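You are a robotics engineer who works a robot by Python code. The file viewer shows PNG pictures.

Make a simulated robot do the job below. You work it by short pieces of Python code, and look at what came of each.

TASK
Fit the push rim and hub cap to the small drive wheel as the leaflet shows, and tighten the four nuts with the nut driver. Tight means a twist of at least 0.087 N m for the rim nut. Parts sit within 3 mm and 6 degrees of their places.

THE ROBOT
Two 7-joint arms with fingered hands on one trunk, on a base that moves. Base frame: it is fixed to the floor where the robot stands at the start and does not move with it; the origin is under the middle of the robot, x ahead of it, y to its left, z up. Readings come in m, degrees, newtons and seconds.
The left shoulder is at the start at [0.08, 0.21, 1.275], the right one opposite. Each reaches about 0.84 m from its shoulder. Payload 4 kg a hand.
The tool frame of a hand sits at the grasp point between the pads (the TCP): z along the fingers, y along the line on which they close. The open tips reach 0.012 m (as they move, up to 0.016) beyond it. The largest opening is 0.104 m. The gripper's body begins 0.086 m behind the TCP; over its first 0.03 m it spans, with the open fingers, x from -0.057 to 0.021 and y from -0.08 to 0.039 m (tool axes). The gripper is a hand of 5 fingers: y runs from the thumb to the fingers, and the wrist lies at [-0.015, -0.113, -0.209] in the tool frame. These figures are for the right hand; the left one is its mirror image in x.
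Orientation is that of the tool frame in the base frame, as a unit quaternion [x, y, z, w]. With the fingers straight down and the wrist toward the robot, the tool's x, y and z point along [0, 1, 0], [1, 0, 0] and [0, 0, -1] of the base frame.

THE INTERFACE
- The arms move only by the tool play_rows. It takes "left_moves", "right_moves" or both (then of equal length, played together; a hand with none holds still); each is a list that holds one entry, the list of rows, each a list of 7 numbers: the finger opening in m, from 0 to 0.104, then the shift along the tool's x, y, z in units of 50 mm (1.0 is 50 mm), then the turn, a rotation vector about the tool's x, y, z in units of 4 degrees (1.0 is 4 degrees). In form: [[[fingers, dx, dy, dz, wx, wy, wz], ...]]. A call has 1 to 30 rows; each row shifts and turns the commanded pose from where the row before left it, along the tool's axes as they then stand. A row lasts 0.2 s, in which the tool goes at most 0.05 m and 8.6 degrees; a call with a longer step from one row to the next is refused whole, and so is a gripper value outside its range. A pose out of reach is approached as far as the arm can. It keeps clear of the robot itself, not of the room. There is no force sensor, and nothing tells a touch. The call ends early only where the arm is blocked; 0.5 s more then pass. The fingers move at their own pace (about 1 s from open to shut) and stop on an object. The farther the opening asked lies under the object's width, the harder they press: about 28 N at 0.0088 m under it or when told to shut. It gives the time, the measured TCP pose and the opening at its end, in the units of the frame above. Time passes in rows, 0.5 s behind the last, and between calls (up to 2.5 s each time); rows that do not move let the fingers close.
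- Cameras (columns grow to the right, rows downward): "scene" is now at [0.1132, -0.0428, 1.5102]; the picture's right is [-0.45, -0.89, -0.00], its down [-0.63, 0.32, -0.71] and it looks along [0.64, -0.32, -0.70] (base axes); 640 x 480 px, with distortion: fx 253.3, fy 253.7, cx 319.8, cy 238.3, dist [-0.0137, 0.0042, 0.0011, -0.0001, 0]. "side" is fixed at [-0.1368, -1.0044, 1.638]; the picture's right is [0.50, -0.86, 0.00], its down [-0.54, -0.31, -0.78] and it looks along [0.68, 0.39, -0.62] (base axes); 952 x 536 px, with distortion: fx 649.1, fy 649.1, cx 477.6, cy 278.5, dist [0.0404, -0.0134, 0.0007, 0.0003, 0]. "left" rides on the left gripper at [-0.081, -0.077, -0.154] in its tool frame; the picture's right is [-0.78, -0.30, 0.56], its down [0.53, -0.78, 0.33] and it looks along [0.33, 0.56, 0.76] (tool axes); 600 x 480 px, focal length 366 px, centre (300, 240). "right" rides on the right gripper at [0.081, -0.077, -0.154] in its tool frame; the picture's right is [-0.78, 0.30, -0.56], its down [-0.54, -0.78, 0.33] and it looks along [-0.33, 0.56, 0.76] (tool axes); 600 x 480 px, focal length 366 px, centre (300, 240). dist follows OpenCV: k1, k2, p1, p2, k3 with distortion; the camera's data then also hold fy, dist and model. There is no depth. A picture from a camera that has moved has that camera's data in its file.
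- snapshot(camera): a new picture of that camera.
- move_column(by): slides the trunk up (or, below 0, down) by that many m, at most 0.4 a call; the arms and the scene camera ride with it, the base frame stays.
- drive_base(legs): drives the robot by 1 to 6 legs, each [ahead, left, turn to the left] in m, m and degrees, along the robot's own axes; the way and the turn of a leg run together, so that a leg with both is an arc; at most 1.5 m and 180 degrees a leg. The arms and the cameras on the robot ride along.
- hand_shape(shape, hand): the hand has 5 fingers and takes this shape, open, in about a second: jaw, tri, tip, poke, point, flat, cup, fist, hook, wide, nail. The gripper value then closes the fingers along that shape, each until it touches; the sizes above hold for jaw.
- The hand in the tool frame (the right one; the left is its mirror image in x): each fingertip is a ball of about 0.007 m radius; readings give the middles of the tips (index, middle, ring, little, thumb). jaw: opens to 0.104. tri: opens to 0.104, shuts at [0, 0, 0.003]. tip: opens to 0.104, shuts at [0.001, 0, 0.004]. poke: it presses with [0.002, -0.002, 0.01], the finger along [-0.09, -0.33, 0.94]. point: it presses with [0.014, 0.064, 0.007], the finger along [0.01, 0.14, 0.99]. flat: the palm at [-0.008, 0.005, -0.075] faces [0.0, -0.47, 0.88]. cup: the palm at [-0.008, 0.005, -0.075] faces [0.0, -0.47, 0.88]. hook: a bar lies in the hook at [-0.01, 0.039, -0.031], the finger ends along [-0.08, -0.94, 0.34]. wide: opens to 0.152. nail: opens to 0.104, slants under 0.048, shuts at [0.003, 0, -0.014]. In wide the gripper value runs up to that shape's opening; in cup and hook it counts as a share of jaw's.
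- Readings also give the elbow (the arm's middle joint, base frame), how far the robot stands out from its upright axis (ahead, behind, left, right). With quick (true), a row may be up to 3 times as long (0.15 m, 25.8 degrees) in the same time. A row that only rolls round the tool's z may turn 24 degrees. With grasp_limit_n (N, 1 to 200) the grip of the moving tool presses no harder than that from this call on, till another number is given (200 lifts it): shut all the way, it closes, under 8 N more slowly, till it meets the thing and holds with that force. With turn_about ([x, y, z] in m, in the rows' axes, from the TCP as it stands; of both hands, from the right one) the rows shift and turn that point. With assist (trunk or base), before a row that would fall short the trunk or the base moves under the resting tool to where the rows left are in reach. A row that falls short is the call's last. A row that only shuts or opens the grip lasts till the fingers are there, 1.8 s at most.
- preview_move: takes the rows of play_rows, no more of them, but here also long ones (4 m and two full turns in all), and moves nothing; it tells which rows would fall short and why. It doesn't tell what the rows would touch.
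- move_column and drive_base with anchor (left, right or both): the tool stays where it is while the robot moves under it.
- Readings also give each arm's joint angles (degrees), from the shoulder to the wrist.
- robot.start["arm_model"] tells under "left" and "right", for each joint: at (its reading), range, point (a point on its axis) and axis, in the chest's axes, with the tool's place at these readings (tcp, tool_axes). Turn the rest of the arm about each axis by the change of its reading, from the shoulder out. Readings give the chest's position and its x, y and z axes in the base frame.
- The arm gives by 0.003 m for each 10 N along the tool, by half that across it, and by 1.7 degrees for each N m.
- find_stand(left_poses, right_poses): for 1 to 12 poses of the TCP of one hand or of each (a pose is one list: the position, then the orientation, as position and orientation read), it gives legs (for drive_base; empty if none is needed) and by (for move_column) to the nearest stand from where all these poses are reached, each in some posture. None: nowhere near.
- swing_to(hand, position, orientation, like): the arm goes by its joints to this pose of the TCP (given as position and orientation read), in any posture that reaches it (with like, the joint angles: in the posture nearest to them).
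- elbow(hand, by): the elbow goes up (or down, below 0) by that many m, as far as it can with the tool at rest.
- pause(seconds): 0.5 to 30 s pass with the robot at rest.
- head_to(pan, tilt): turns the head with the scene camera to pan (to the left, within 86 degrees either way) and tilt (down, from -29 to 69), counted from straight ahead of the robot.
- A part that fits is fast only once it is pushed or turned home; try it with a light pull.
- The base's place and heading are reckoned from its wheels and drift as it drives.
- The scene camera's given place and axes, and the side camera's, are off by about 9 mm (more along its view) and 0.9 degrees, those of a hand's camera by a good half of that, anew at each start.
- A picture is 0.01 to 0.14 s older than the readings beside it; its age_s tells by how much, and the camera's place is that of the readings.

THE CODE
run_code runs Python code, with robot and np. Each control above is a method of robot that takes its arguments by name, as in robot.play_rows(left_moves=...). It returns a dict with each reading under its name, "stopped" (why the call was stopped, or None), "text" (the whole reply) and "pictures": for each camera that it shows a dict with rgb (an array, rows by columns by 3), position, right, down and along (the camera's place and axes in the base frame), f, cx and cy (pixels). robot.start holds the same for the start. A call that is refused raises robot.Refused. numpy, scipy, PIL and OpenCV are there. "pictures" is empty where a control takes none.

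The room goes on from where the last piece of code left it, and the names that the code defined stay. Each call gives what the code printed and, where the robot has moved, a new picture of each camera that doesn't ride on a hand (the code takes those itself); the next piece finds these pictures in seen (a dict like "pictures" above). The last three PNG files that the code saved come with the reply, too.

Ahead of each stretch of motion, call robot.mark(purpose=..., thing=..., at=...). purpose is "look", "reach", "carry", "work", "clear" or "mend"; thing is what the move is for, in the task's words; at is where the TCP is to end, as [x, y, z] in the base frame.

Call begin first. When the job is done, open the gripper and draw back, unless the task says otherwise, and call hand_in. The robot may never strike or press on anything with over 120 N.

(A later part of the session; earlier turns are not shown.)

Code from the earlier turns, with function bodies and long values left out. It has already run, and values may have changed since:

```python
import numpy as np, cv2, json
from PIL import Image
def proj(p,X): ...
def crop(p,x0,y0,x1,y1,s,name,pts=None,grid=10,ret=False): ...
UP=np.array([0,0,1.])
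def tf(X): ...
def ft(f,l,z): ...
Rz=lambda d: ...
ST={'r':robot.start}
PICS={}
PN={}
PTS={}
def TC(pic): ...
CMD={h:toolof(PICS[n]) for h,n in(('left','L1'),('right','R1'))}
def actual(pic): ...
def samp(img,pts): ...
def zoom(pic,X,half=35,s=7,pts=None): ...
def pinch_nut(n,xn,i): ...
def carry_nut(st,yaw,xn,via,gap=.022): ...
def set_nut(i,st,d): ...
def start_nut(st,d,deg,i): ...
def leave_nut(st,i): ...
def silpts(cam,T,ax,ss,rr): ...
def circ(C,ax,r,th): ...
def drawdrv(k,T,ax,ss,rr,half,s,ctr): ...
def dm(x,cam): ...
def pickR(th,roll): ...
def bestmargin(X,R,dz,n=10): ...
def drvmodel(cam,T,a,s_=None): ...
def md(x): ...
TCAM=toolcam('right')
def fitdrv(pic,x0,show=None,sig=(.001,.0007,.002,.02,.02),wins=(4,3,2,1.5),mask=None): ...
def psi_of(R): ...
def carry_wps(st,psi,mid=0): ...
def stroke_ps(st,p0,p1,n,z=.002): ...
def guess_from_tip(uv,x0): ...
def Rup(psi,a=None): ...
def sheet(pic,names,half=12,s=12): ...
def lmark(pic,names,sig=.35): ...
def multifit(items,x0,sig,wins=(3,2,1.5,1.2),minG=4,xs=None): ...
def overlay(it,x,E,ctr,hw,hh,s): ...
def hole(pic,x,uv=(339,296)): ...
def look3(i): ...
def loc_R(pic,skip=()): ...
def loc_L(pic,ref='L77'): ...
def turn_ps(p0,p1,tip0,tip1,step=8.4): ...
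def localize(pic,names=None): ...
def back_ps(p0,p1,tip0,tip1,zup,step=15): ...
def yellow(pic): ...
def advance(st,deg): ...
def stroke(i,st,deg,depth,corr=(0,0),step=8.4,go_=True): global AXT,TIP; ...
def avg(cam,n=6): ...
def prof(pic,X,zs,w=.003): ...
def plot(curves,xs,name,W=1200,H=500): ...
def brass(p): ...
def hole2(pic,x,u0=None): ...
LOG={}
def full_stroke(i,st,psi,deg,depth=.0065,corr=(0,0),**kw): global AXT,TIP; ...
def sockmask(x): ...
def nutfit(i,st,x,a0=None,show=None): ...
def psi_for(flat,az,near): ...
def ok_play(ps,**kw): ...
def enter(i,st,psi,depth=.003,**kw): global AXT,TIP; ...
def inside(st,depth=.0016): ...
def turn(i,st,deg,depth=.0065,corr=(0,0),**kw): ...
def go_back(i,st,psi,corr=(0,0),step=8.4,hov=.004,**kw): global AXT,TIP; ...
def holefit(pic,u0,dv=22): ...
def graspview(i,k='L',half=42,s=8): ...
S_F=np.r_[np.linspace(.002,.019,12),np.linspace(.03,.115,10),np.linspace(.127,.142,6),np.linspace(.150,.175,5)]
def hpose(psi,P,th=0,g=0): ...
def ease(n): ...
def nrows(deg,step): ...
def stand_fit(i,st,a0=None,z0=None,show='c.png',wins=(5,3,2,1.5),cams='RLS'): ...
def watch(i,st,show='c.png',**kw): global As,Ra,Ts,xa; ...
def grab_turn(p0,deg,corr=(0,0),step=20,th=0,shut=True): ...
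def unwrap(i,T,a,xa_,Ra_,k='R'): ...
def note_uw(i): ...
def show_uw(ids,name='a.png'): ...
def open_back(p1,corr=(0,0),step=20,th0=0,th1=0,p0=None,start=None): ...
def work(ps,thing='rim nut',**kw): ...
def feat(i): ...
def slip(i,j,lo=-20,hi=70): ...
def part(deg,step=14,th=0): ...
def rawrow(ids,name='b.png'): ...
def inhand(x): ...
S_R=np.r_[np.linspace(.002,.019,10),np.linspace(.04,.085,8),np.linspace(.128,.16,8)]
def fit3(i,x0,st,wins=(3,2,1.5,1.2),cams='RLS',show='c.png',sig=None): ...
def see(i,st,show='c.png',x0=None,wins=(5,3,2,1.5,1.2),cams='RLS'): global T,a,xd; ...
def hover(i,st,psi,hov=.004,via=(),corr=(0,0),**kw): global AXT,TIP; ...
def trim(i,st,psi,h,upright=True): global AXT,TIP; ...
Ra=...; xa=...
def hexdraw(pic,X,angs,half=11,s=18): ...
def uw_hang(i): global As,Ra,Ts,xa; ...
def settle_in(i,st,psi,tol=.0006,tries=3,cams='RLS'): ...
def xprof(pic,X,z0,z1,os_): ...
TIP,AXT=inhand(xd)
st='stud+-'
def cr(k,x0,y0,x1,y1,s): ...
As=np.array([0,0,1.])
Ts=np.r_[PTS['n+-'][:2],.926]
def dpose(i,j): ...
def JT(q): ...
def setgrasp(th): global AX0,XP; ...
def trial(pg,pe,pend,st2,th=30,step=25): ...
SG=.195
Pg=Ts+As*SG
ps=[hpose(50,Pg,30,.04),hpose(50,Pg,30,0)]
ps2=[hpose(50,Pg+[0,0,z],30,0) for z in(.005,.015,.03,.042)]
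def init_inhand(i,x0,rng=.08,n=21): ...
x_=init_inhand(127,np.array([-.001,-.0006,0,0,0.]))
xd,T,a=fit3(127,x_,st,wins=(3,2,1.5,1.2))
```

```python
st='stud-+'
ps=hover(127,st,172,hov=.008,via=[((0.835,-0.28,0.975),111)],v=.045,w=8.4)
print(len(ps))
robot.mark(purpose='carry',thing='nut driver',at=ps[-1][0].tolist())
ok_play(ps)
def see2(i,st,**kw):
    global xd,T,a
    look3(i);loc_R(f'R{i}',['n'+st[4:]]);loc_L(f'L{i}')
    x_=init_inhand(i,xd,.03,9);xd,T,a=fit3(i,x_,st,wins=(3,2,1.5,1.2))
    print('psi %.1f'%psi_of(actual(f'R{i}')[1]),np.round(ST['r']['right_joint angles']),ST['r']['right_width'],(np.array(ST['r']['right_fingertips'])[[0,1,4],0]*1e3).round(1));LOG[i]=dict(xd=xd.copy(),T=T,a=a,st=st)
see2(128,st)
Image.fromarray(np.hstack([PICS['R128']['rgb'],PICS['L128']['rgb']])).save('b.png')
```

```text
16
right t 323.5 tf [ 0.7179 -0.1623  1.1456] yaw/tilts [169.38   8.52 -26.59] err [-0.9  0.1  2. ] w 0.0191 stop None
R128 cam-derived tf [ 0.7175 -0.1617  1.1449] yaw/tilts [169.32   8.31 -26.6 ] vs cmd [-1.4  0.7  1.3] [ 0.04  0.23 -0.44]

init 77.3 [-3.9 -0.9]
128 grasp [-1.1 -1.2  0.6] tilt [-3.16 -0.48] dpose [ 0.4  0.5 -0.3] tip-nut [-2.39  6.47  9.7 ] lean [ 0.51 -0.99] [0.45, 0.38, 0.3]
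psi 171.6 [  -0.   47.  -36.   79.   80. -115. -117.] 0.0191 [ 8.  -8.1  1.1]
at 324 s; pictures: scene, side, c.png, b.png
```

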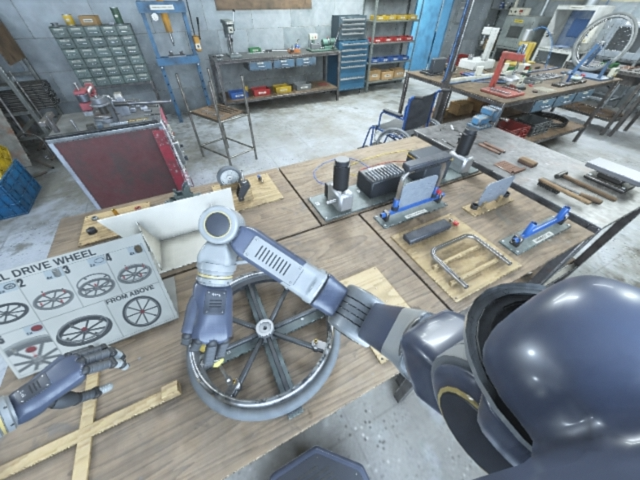

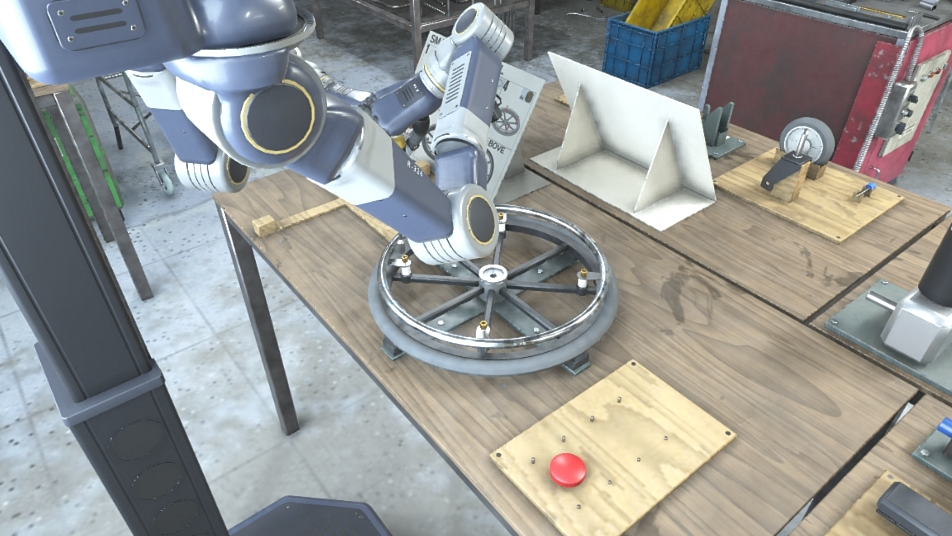

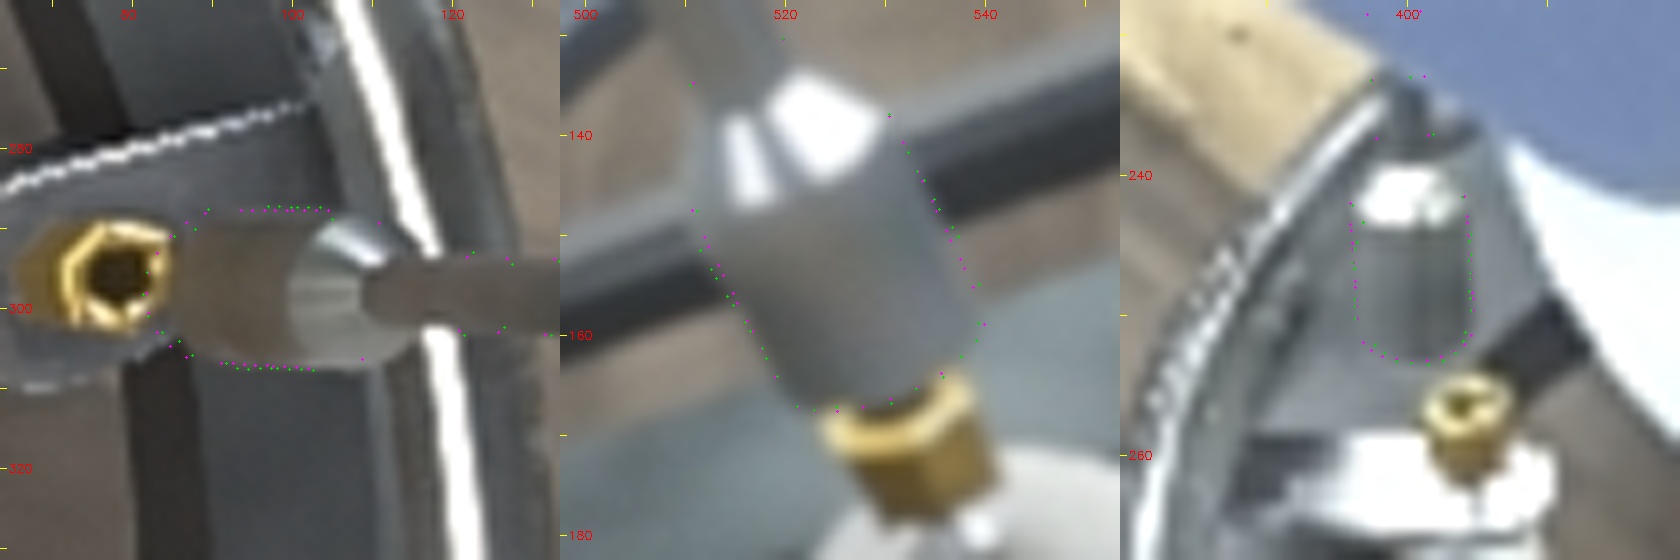

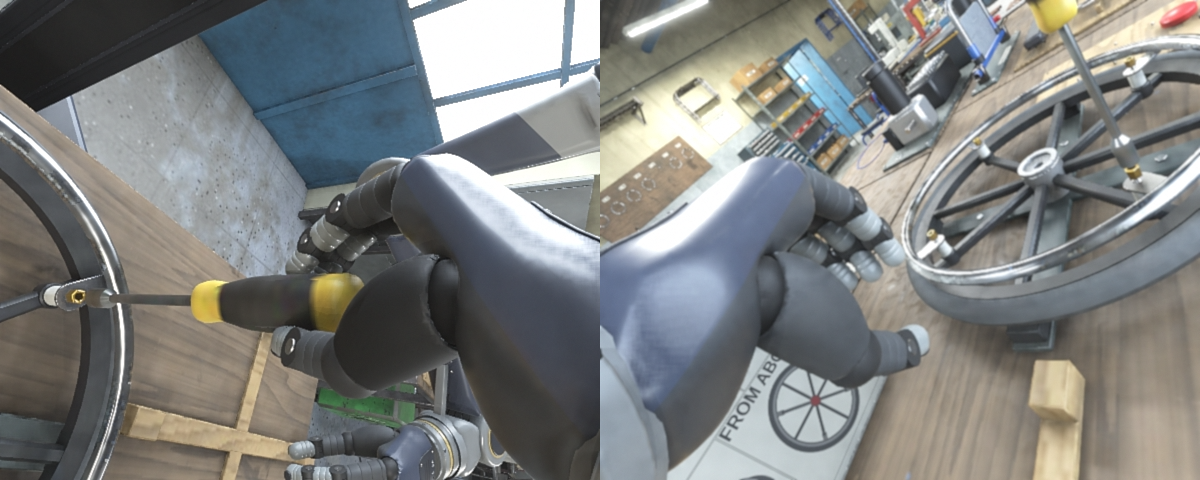

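```python
def enh(p,x0,y0,x1,y1,s,g=2.0):
    c=crop(p,x0,y0,x1,y1,s,None,ret=True,grid=10).astype(float);return np.clip(c*g,0,255).astype(np.uint8)
N=PTS['n-+']
Image.fromarray(np.hstack([enh(PICS['R128'],60,275,120,320,14),zoom('L128',N,22,14,np.array([N,N+[0,0,.0019]]))[:630,:][:616].repeat(1,0)[:616] if False else cv2.resize(zoom('L128',N,22,14,np.array([N,N+[0,0,.0019]])),(630,630))])).save('a.png')
print(proj(TC('R128'),np.array([N,N+[0,0,.0019],T])),proj(TC('L128'),np.array([N,N+[0,0,.0019],T])),proj(TC('S128'),np.array([N,N+[0,0,.0019],T])))
print('R128' in PN)
```

```text
[[ 75.9994 297.1671]
 [ 77.3255 297.2086]
 [ 91.6549 297.8113]] [[530.6211 166.8962]
 [529.7943 165.2101]
 [529.6841 161.5285]] [[404.1585 256.2923]
 [404.0815 255.4476]
 [400.6703 250.8236]]
False
at 324 s; pictures: a.png
```

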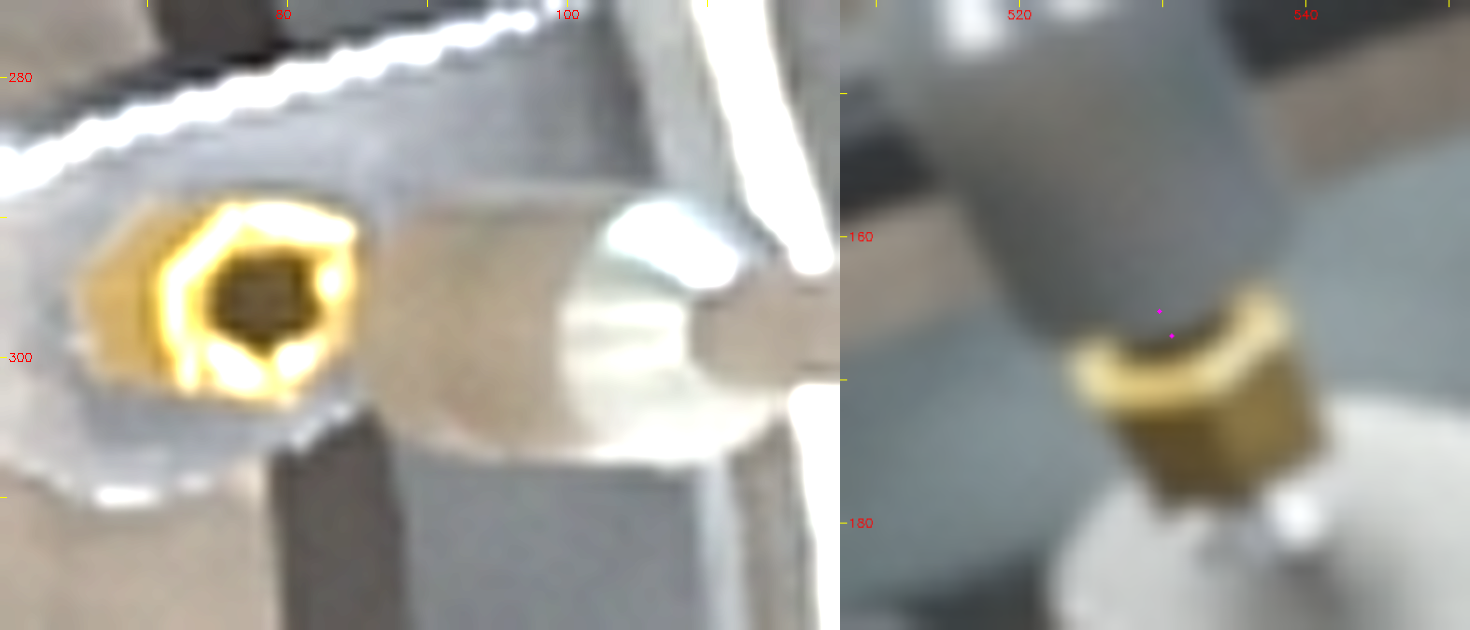

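```python
def reloff(i,d,w={'R':1,'L':1,'S':.7}):
    N=PTS['n'+st[4:]];A=[];b=[]
    for k,v in d.items():
        c=TC(f'{k}{i}');J=np.array([(proj(c,N+[0,0,.004]+e*.001)[0]-proj(c,N+[0,0,.004])[0]) for e in(ft(1,0,0),ft(0,1,0),UP)]).T;A.append(J*w[k]);b.append(np.array(v)*w[k])
    A=np.vstack(A);b=np.concatenate(b);x=np.linalg.lstsq(A,b,rcond=None)[0];print(np.round(x,2),'res',np.round(A@x-b,2));return x
reloff(128,{'R':(16,1.6),'L':(-1.3,-4.8),'S':(-3.2,-5.6)})
xx=xd.copy();xx[3]-=.012
x2,T2,a2=fit3(128,xx,st,wins=(1.5,1.2,1.2))
```

```text
[-1.95  6.96  9.57] res [ 0.   -0.2  -0.19  0.1  -0.16 -0.02]
128 grasp [-0.8 -1.2  0.7] tilt [-3.72 -0.29] dpose [ 0.9 -0.9 -0.2] tip-nut [-2.38  6.7   9.69] lean [ 0.61 -1.57] [0.52, 0.39, 0.29]
at 324 s; pictures: c.png
```

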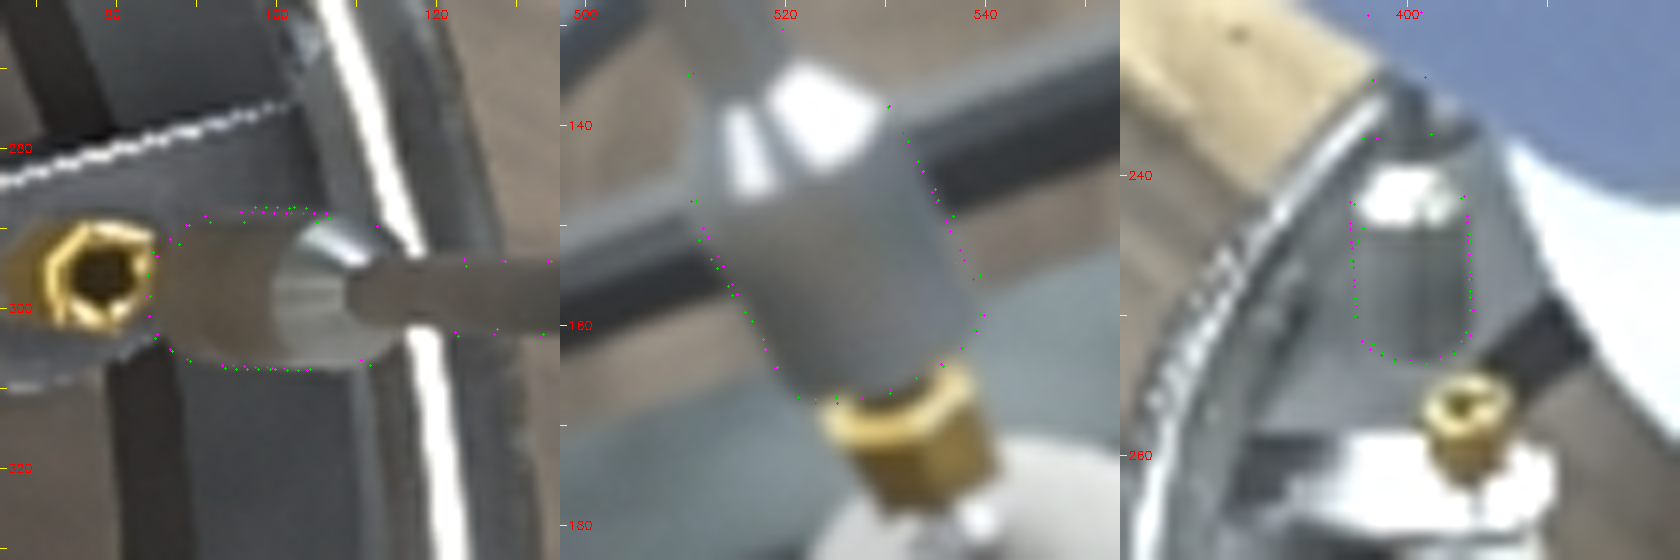

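```python
xd,T,a=x2,T2+ft(.0002,.0001,0),a2
ps=trim(128,st,170,[.005,.0018])
robot.mark(purpose='reach',thing='rim nut',at=ps[-1][0].tolist())
ok_play(ps)
see(129,st,wins=(3,2,1.5,1.2))
```

```text
right t 324.4 tf [ 0.7175 -0.1629  1.1387] yaw/tilts [168.28   8.94 -24.96] err [-1.1  1.   0.2] w 0.0191 stop None
R129 cam-derived tf [ 0.7169 -0.1641  1.139 ] yaw/tilts [168.3    8.8  -24.81] vs cmd [-1.6 -0.3  0.5] [-0.14 -0.13  0.27]

129 grasp [-1.6  0.3  1.2] tilt [-3.73 -0.78] dpose [ 1.4 -1.2 -1.4] tip-nut [ 0.63 -1.01  2.12] lean [-0.65  0.16] [0.48, 0.44, 0.42]
psi 170.3 [   3.   48.  -42.   80.   81. -112. -116.] 0.0191 [ 8.  -8.1  1.1]
at 324 s; pictures: scene, side, c.png
```

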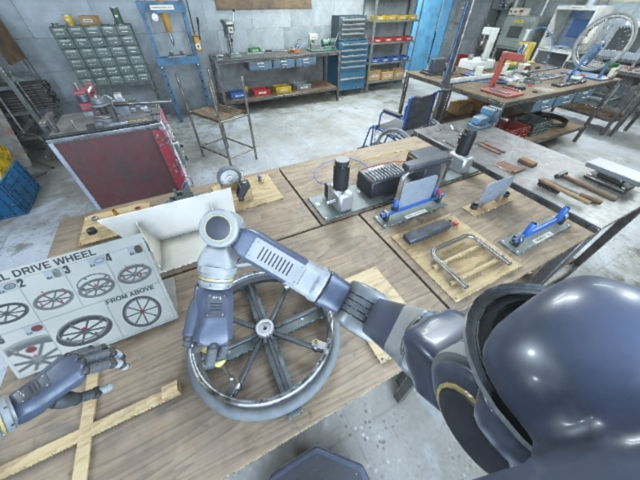

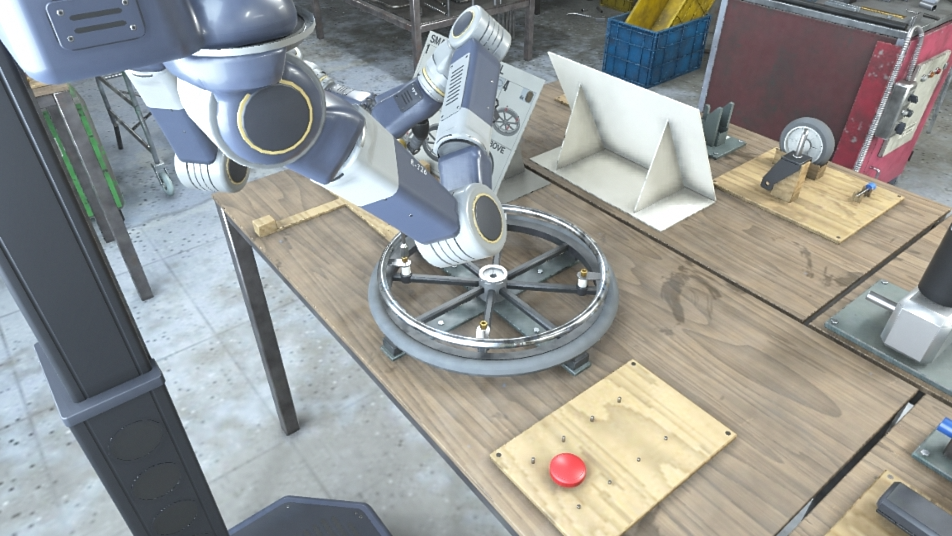

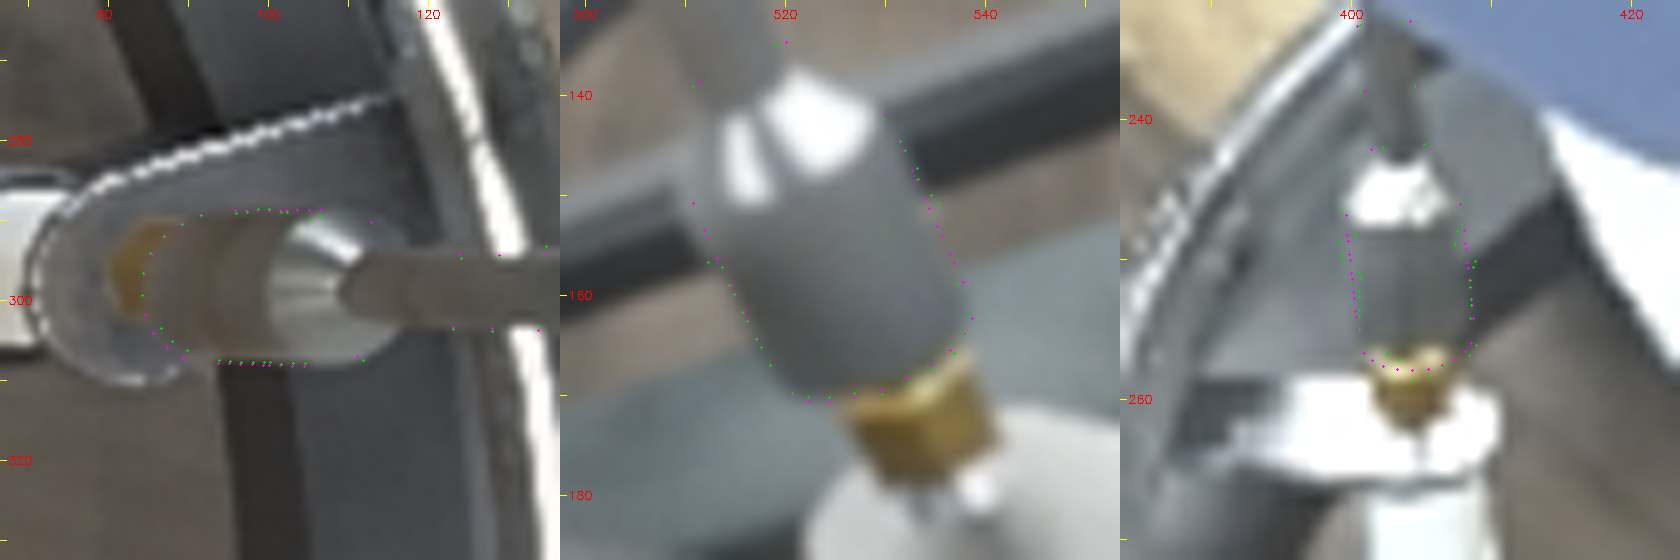

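```python
uL=proj(TC('L129'),T)[0];uS=proj(TC('S129'),T)[0];print(uL,uS,proj(TC('L129'),N),proj(TC('L128'),N))
reloff(129,{'R':(-.2,2.4),'L':tuple(uL-[531,166.3])})
Image.fromarray(np.hstack([enh(PICS['R129'],68,275,113,320,14),cv2.resize(zoom('L129',N,22,14),(630,630)),cv2.resize(zoom('S129',N,14,14),(630,630),interpolation=cv2.INTER_CUBIC)])).save('a.png')
```

```text
[528.7848 164.5544] [404.6766 255.4773] [[530.5623 166.8451]] [[530.6211 166.8962]]
[ 1.5  -0.46  1.93] res [ 0.11 -0.78 -0.63  0.37]
at 324 s; pictures: a.png
```

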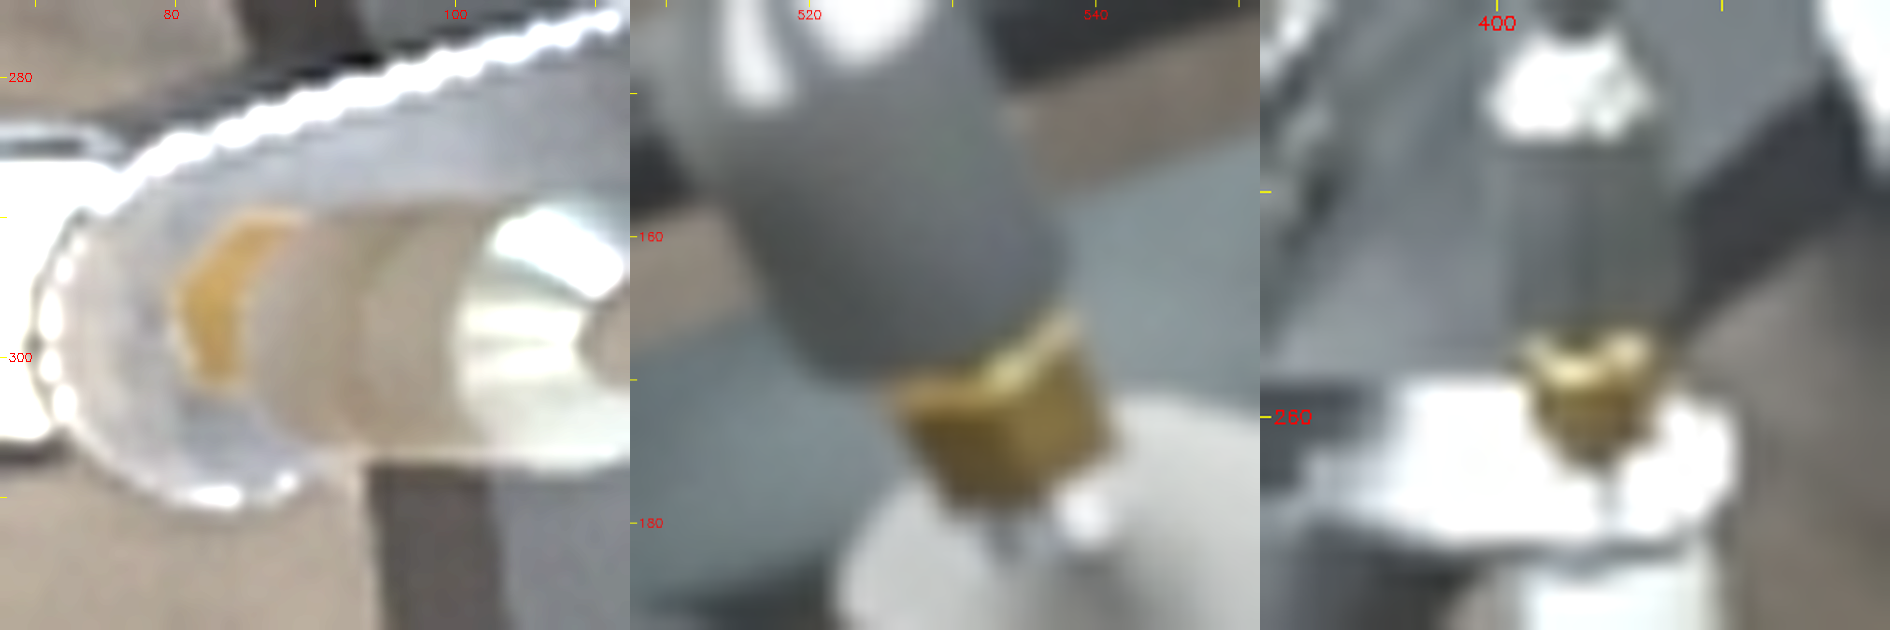

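```python
e=reloff(129,{'R':(-.2,2.4),'L':tuple(uL-[531,166.3]),'S':(.2,-2.4)})
for k in 'RLS':
    c=TC(f'{k}129');print(k,np.round(np.array([(proj(c,N+e_*.001)[0]-proj(c,N)[0]) for e_ in(ft(1,0,0),ft(0,1,0),UP)]).T,2).tolist())
```

```text
[ 1.51 -0.36  2.11] res [ 0.35 -0.72 -0.71  0.28  0.36  0.87]
R [[-0.59, 1.13, 0.67], [1.18, 0.47, 0.03]]
L [[-1.32, 0.02, -0.43], [0.43, 0.68, -0.89]]
S [[0.46, -0.31, -0.04], [-0.21, -0.25, -0.44]]
at 324 s; pictures: none, as the robot has not moved
```

```python
def drop_in(i,off,seq):
    """off: tip minus nut landmark (mm, table frame); seq: (height over the landmark, turn cw)"""
    global TIP,AXT
    N=PTS['n'+st[4:]];TIP,AXT=inhand(xd);Ra_=actual(f'R{i}')[1];CMD['right']=(N+ft(*off)*.001-Ra_@TIP,Ra_)
    ps=[]
    for z,d in seq:
        R=Rz(-d)@Ra_;ps.append((N+[0,0,z]-R@TIP,R,0))
    robot.mark(purpose='work',thing='rim nut',at=ps[-1][0].tolist());return ok_play(ps)
drop_in(129,(1.35,-.3,2.4),[(.0028,0),(.002,0),(.0005,2),(-.001,6),(-.002,12)])
see(130,st,wins=(3,2,1.5,1.2))
```

```text
right t 325.7 tf [ 0.7162 -0.1638  1.1355] yaw/tilts [156.13   8.98 -25.26] err [-1.3  0.1  2. ] w 0.0194 stop None
R130 cam-derived tf [ 0.7173 -0.1633  1.1347] yaw/tilts [156.14   8.87 -25.21] vs cmd [-0.2  0.6  1.2] [ 0.34 -0.22 -0.1 ]

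130 grasp [-1.6 -0.9  0.5] tilt [-3.67 -0.87] dpose [-0.7 -0.9  0. ] tip-nut [ 0.7   0.2  -0.16] lean [-0.75 -0.01] [0.46, 0.28, 0.56]
psi 158.2 [  10.   46.  -49.   87.   82. -102. -106.] 0.0194 [ 8.9 -7.6 -1.2]
at 326 s; pictures: scene, side, c.png
```

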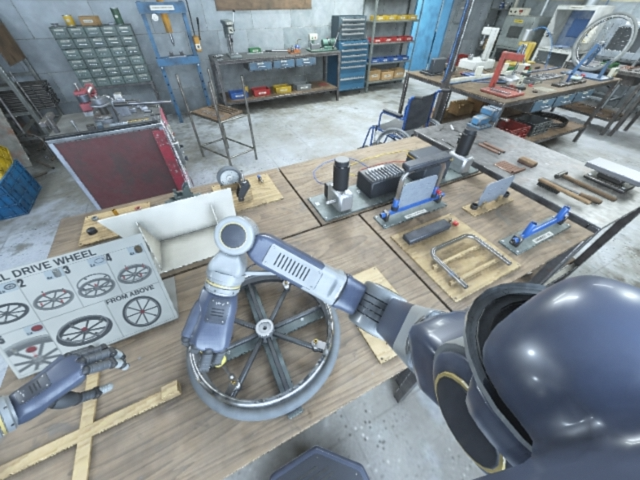

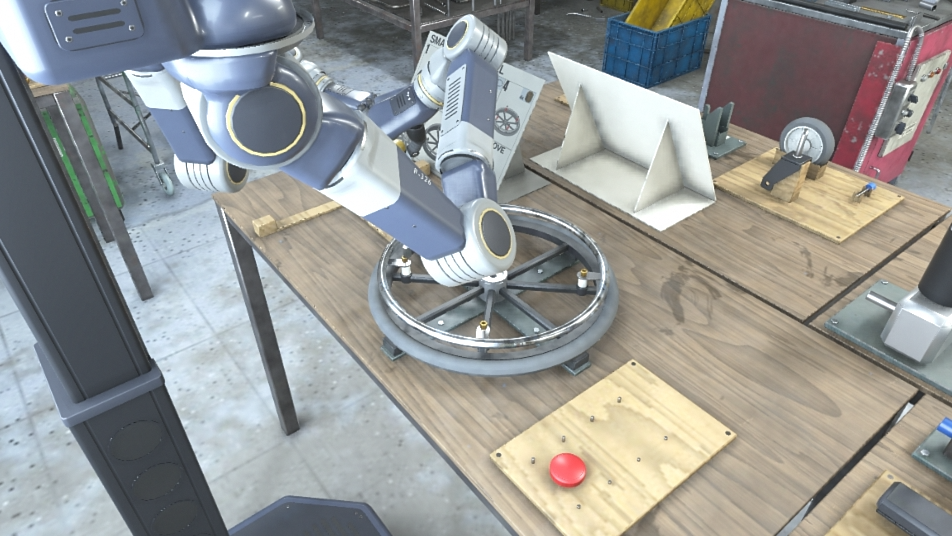

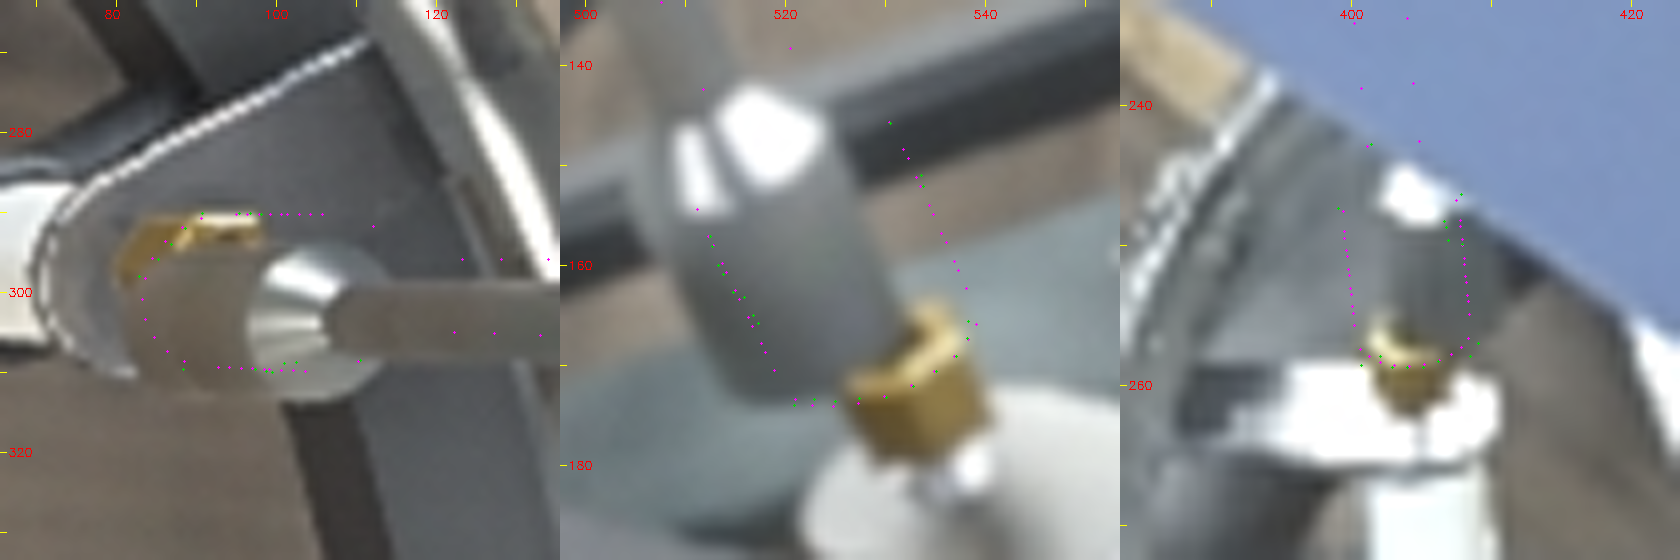

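```python
x_=init_inhand(130,LOG[129]['xd'],.04,17);xd,T,a=fit3(130,x_,st,wins=(3,2,1.5,1.2));LOG[130]=dict(xd=xd.copy(),T=T,a=a,st=st)
for i in (128,129,130):
    xa_,Ra_=actual(f'R{i}');print(i,np.round(tf(xa_+Ra_@inhand(LOG[129]['xd'])[0]-N)*1e3,1),PICS[f'R{i}']['read']['right_elbow'],PICS[f'R{i}']['read']['chest position'])
```

```text
init 79.5 [-3.2 -2.8]
130 grasp [-1.9 -1.3  1.1] tilt [-2.71 -2.05] dpose [0.7 0.8 0.8] tip-nut [ 5.11 -2.35  0.2 ] lean [-1.5   1.31] [0.48, 0.42, 0.47]
128 [-2.9  8.4  9.5] [0.4283, -0.6319, 1.19] [0.2422, -0.3244, 1.405]
129 [-0.7  0.2  3.5] [0.4275, -0.6458, 1.1922] [0.2419, -0.3244, 1.4051]
130 [ 0.1  1.9 -0.8] [0.4114, -0.6675, 1.1879] [0.2417, -0.3247, 1.4056]
at 326 s; pictures: c.png
```

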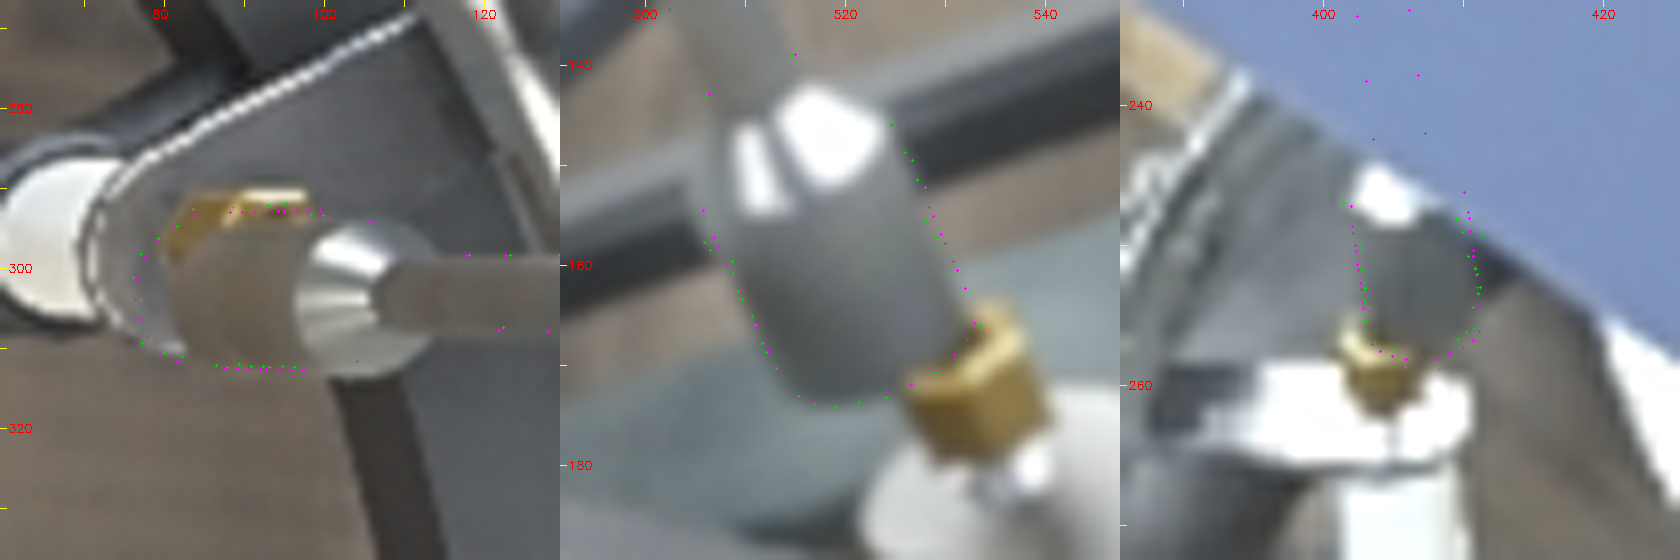

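```python
x0,R0_=CMD['right']
robot.mark(purpose='mend',thing='rim nut',at=(x0+[0,0,.0055]).tolist())
ok_play([(x0+[0,0,.004],R0_,0),(x0+ft(-.0005,0,.0058),R0_,0)])
xd=(LOG[129]['xd']+LOG[130]['xd'])/2
see2(131,st)
```

```text
right t 326.3 tf [ 0.7164 -0.163   1.1397] yaw/tilts [156.17   8.91 -25.02] err [-0.6  0.8  0.4] w 0.0194 stop None
R131 cam-derived tf [ 0.7163 -0.1641  1.1393] yaw/tilts [156.23   8.97 -25.16] vs cmd [-0.8 -0.3 -0. ] [ 0.25 -0.29 -0.01]

init 79.4 [-2.8 -2.7]
131 grasp [-1.9 -1.1  1. ] tilt [-2.86 -1.85] dpose [1.5 0.2 0.3] tip-nut [ 4.5  -3.19  4.35] lean [-1.46  1.16] [0.49, 0.46, 0.39]
psi 158.3 [  10.   46.  -49.   87.   82. -102. -105.] 0.0194 [ 8.9 -8.7 -1.2]
at 326 s; pictures: scene, side, c.png
```

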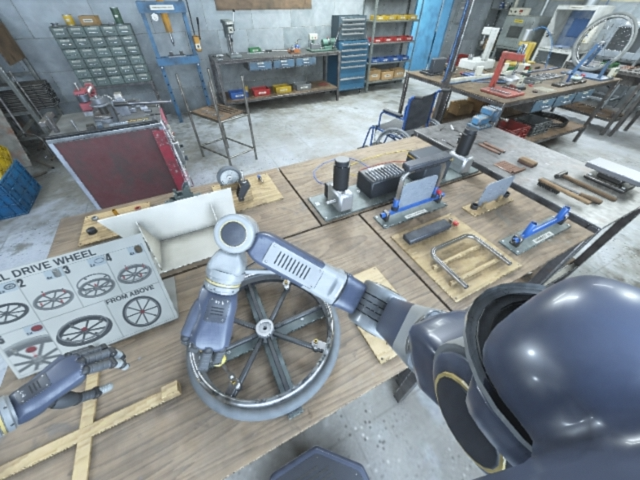

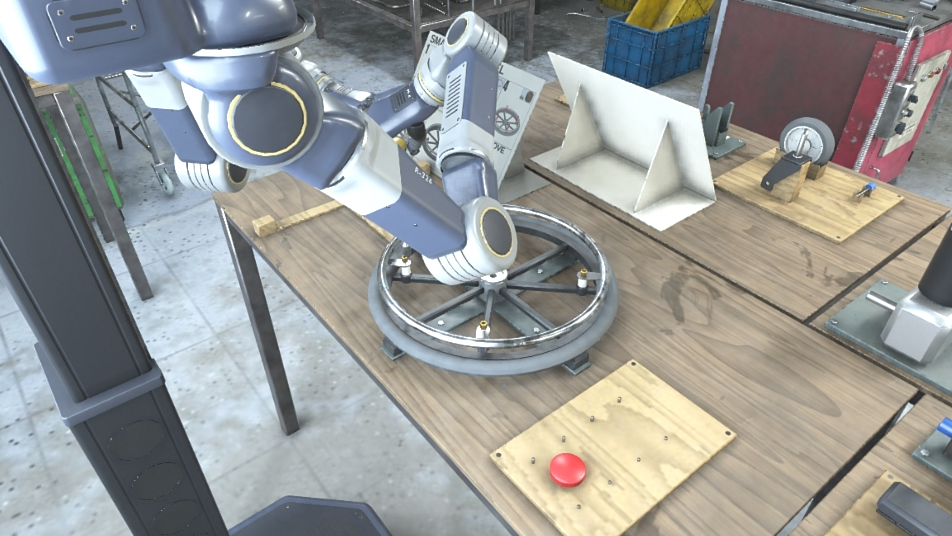

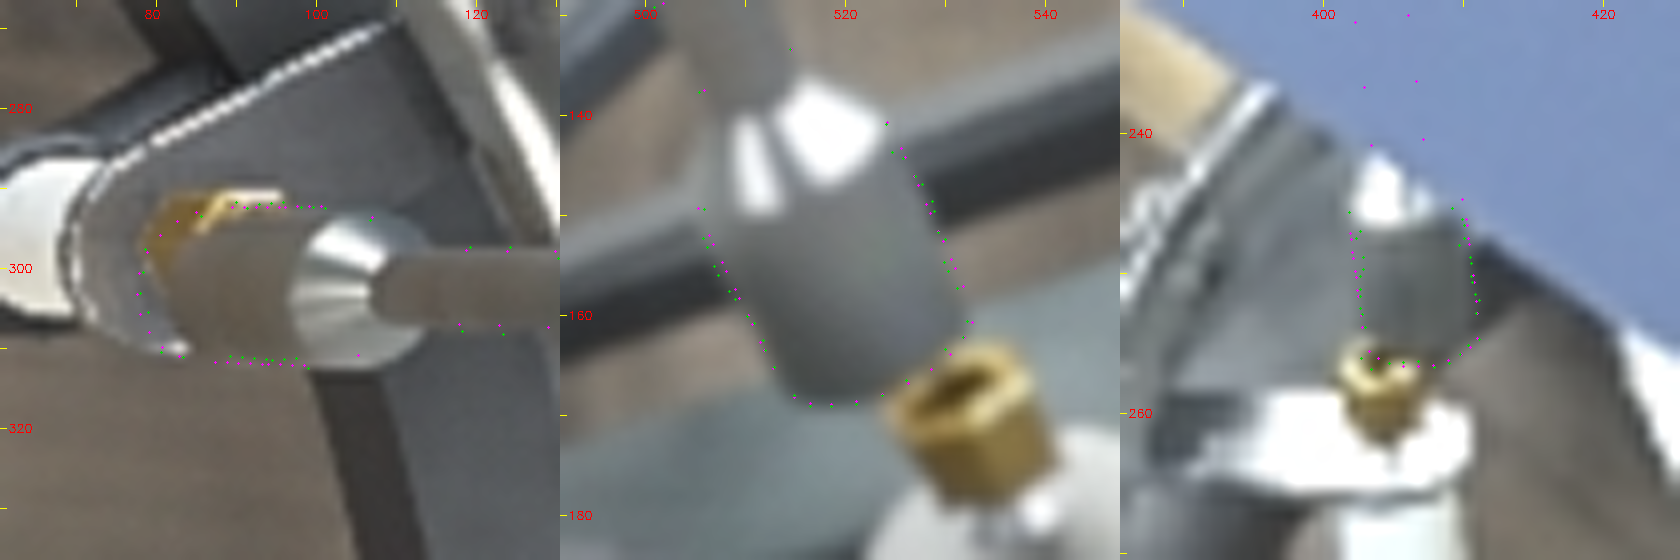

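```python
uL=proj(TC('L131'),T)[0];uS=proj(TC('S131'),T)[0];print(uL,uS,proj(TC('L131'),N),proj(TC('S131'),N))
e=reloff(131,{'R':(-1.5,5.7),'L':tuple(uL-[531.3,167.2]),'S':tuple(uS-[403.95,256.4]-[0,.6])})
Image.fromarray(np.hstack([enh(PICS['R131'],68,278,113,323,14),cv2.resize(zoom('L131',N,22,14),(630,630)),cv2.resize(zoom('S131',N,14,14),(630,630),interpolation=cv2.INTER_CUBIC)])).save('a.png')
```

```text
[522.9139 162.8914] [407.0376 254.242 ] [[530.7338 166.9249]] [[404.1585 256.2923]]
[ 4.76 -2.74  5.05] res [-0.   -0.13 -0.17  0.03 -0.18  0.15]
at 326 s; pictures: a.png
```

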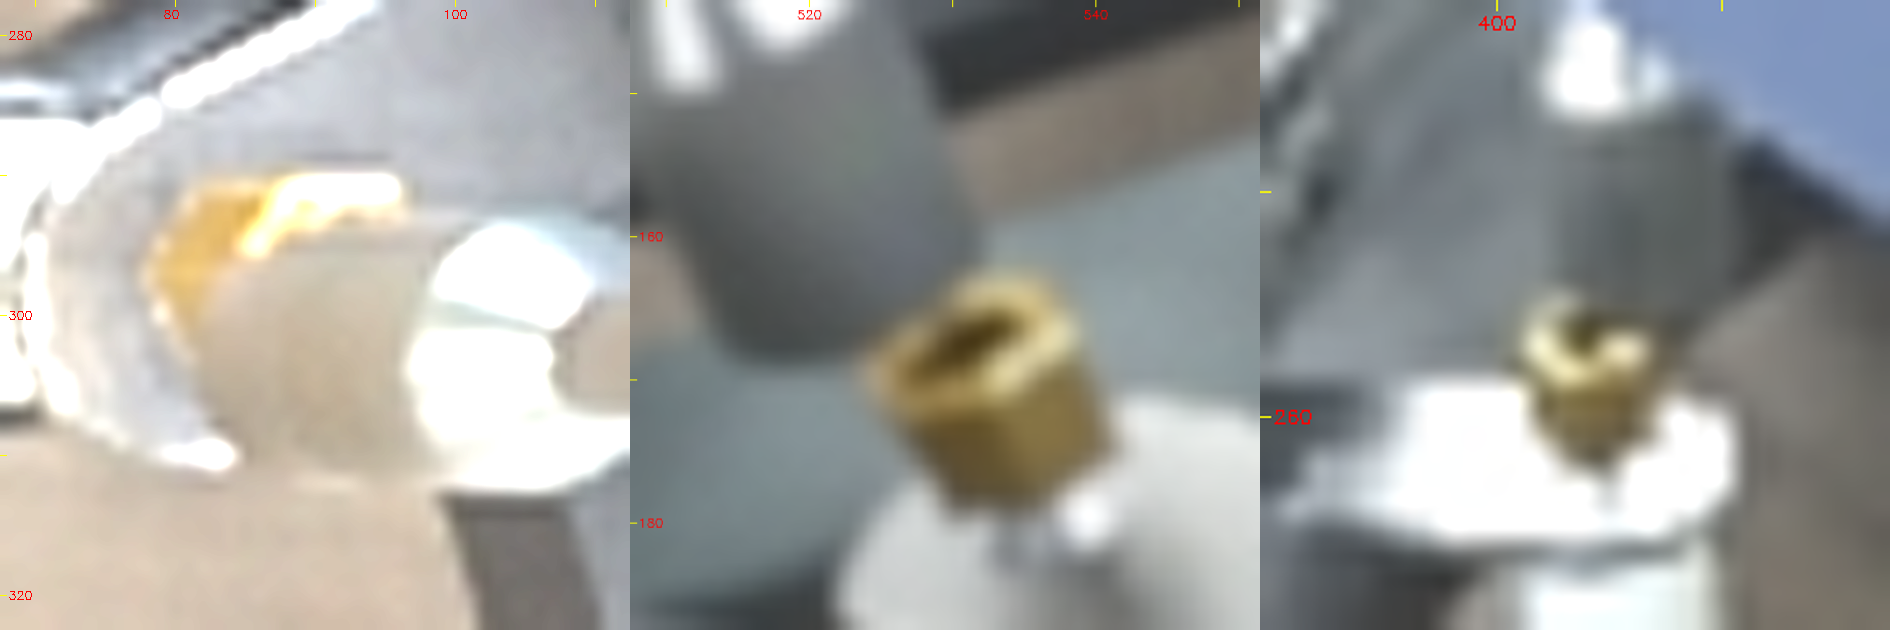

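```python
T=N+ft(*e)*.001
ps=trim(131,st,158.3,[.0028,.0018])
robot.mark(purpose='mend',thing='rim nut',at=ps[-1][0].tolist())
ok_play(ps)
see(132,st,wins=(3,2,1.5,1.2))
def three(i,box=(68,275)):
    N=PTS['n'+st[4:]]
    Image.fromarray(np.hstack([enh(PICS[f'R{i}'],box[0],box[1],box[0]+45,box[1]+45,14),cv2.resize(zoom(f'L{i}',N,22,14),(630,630)),cv2.resize(zoom(f'S{i}',N,14,14),(630,630),interpolation=cv2.INTER_CUBIC)])).save('a.png')
    print('T in L,S',proj(TC(f'L{i}'),T)[0],proj(TC(f'S{i}'),T)[0],'N in L,S',proj(TC(f'L{i}'),N)[0],proj(TC(f'S{i}'),N)[0])
three(132)
```

```text
right t 327.0 tf [ 0.7171 -0.1644  1.1404] yaw/tilts [156.1    7.2  -26.25] err [-1.1  0.3  1.5] w 0.0194 stop None
R132 cam-derived tf [ 0.7165 -0.167   1.1397] yaw/tilts [156.15   7.31 -26.21] vs cmd [-1.7 -2.3  0.9] [0.02 0.13 0.03]

132 grasp [-2.8 -1.4  1.7] tilt [-2.62 -1.47] dpose [-0.3 -0.2 -1. ] tip-nut [-3.5  -2.16  2.61] lean [0.57 0.11] [0.65, 0.44, 0.44]
psi 158.3 [  10.   46.  -48.   86.   84. -102. -106.] 0.0194 [ 8.9 -7.9 -0.2]
T in L,S [534.1156 161.6034] [403.1045 256.3989] N in L,S [530.6532 166.9481] [404.1585 256.2923]
at 327 s; pictures: scene, side, c.png, a.png
```

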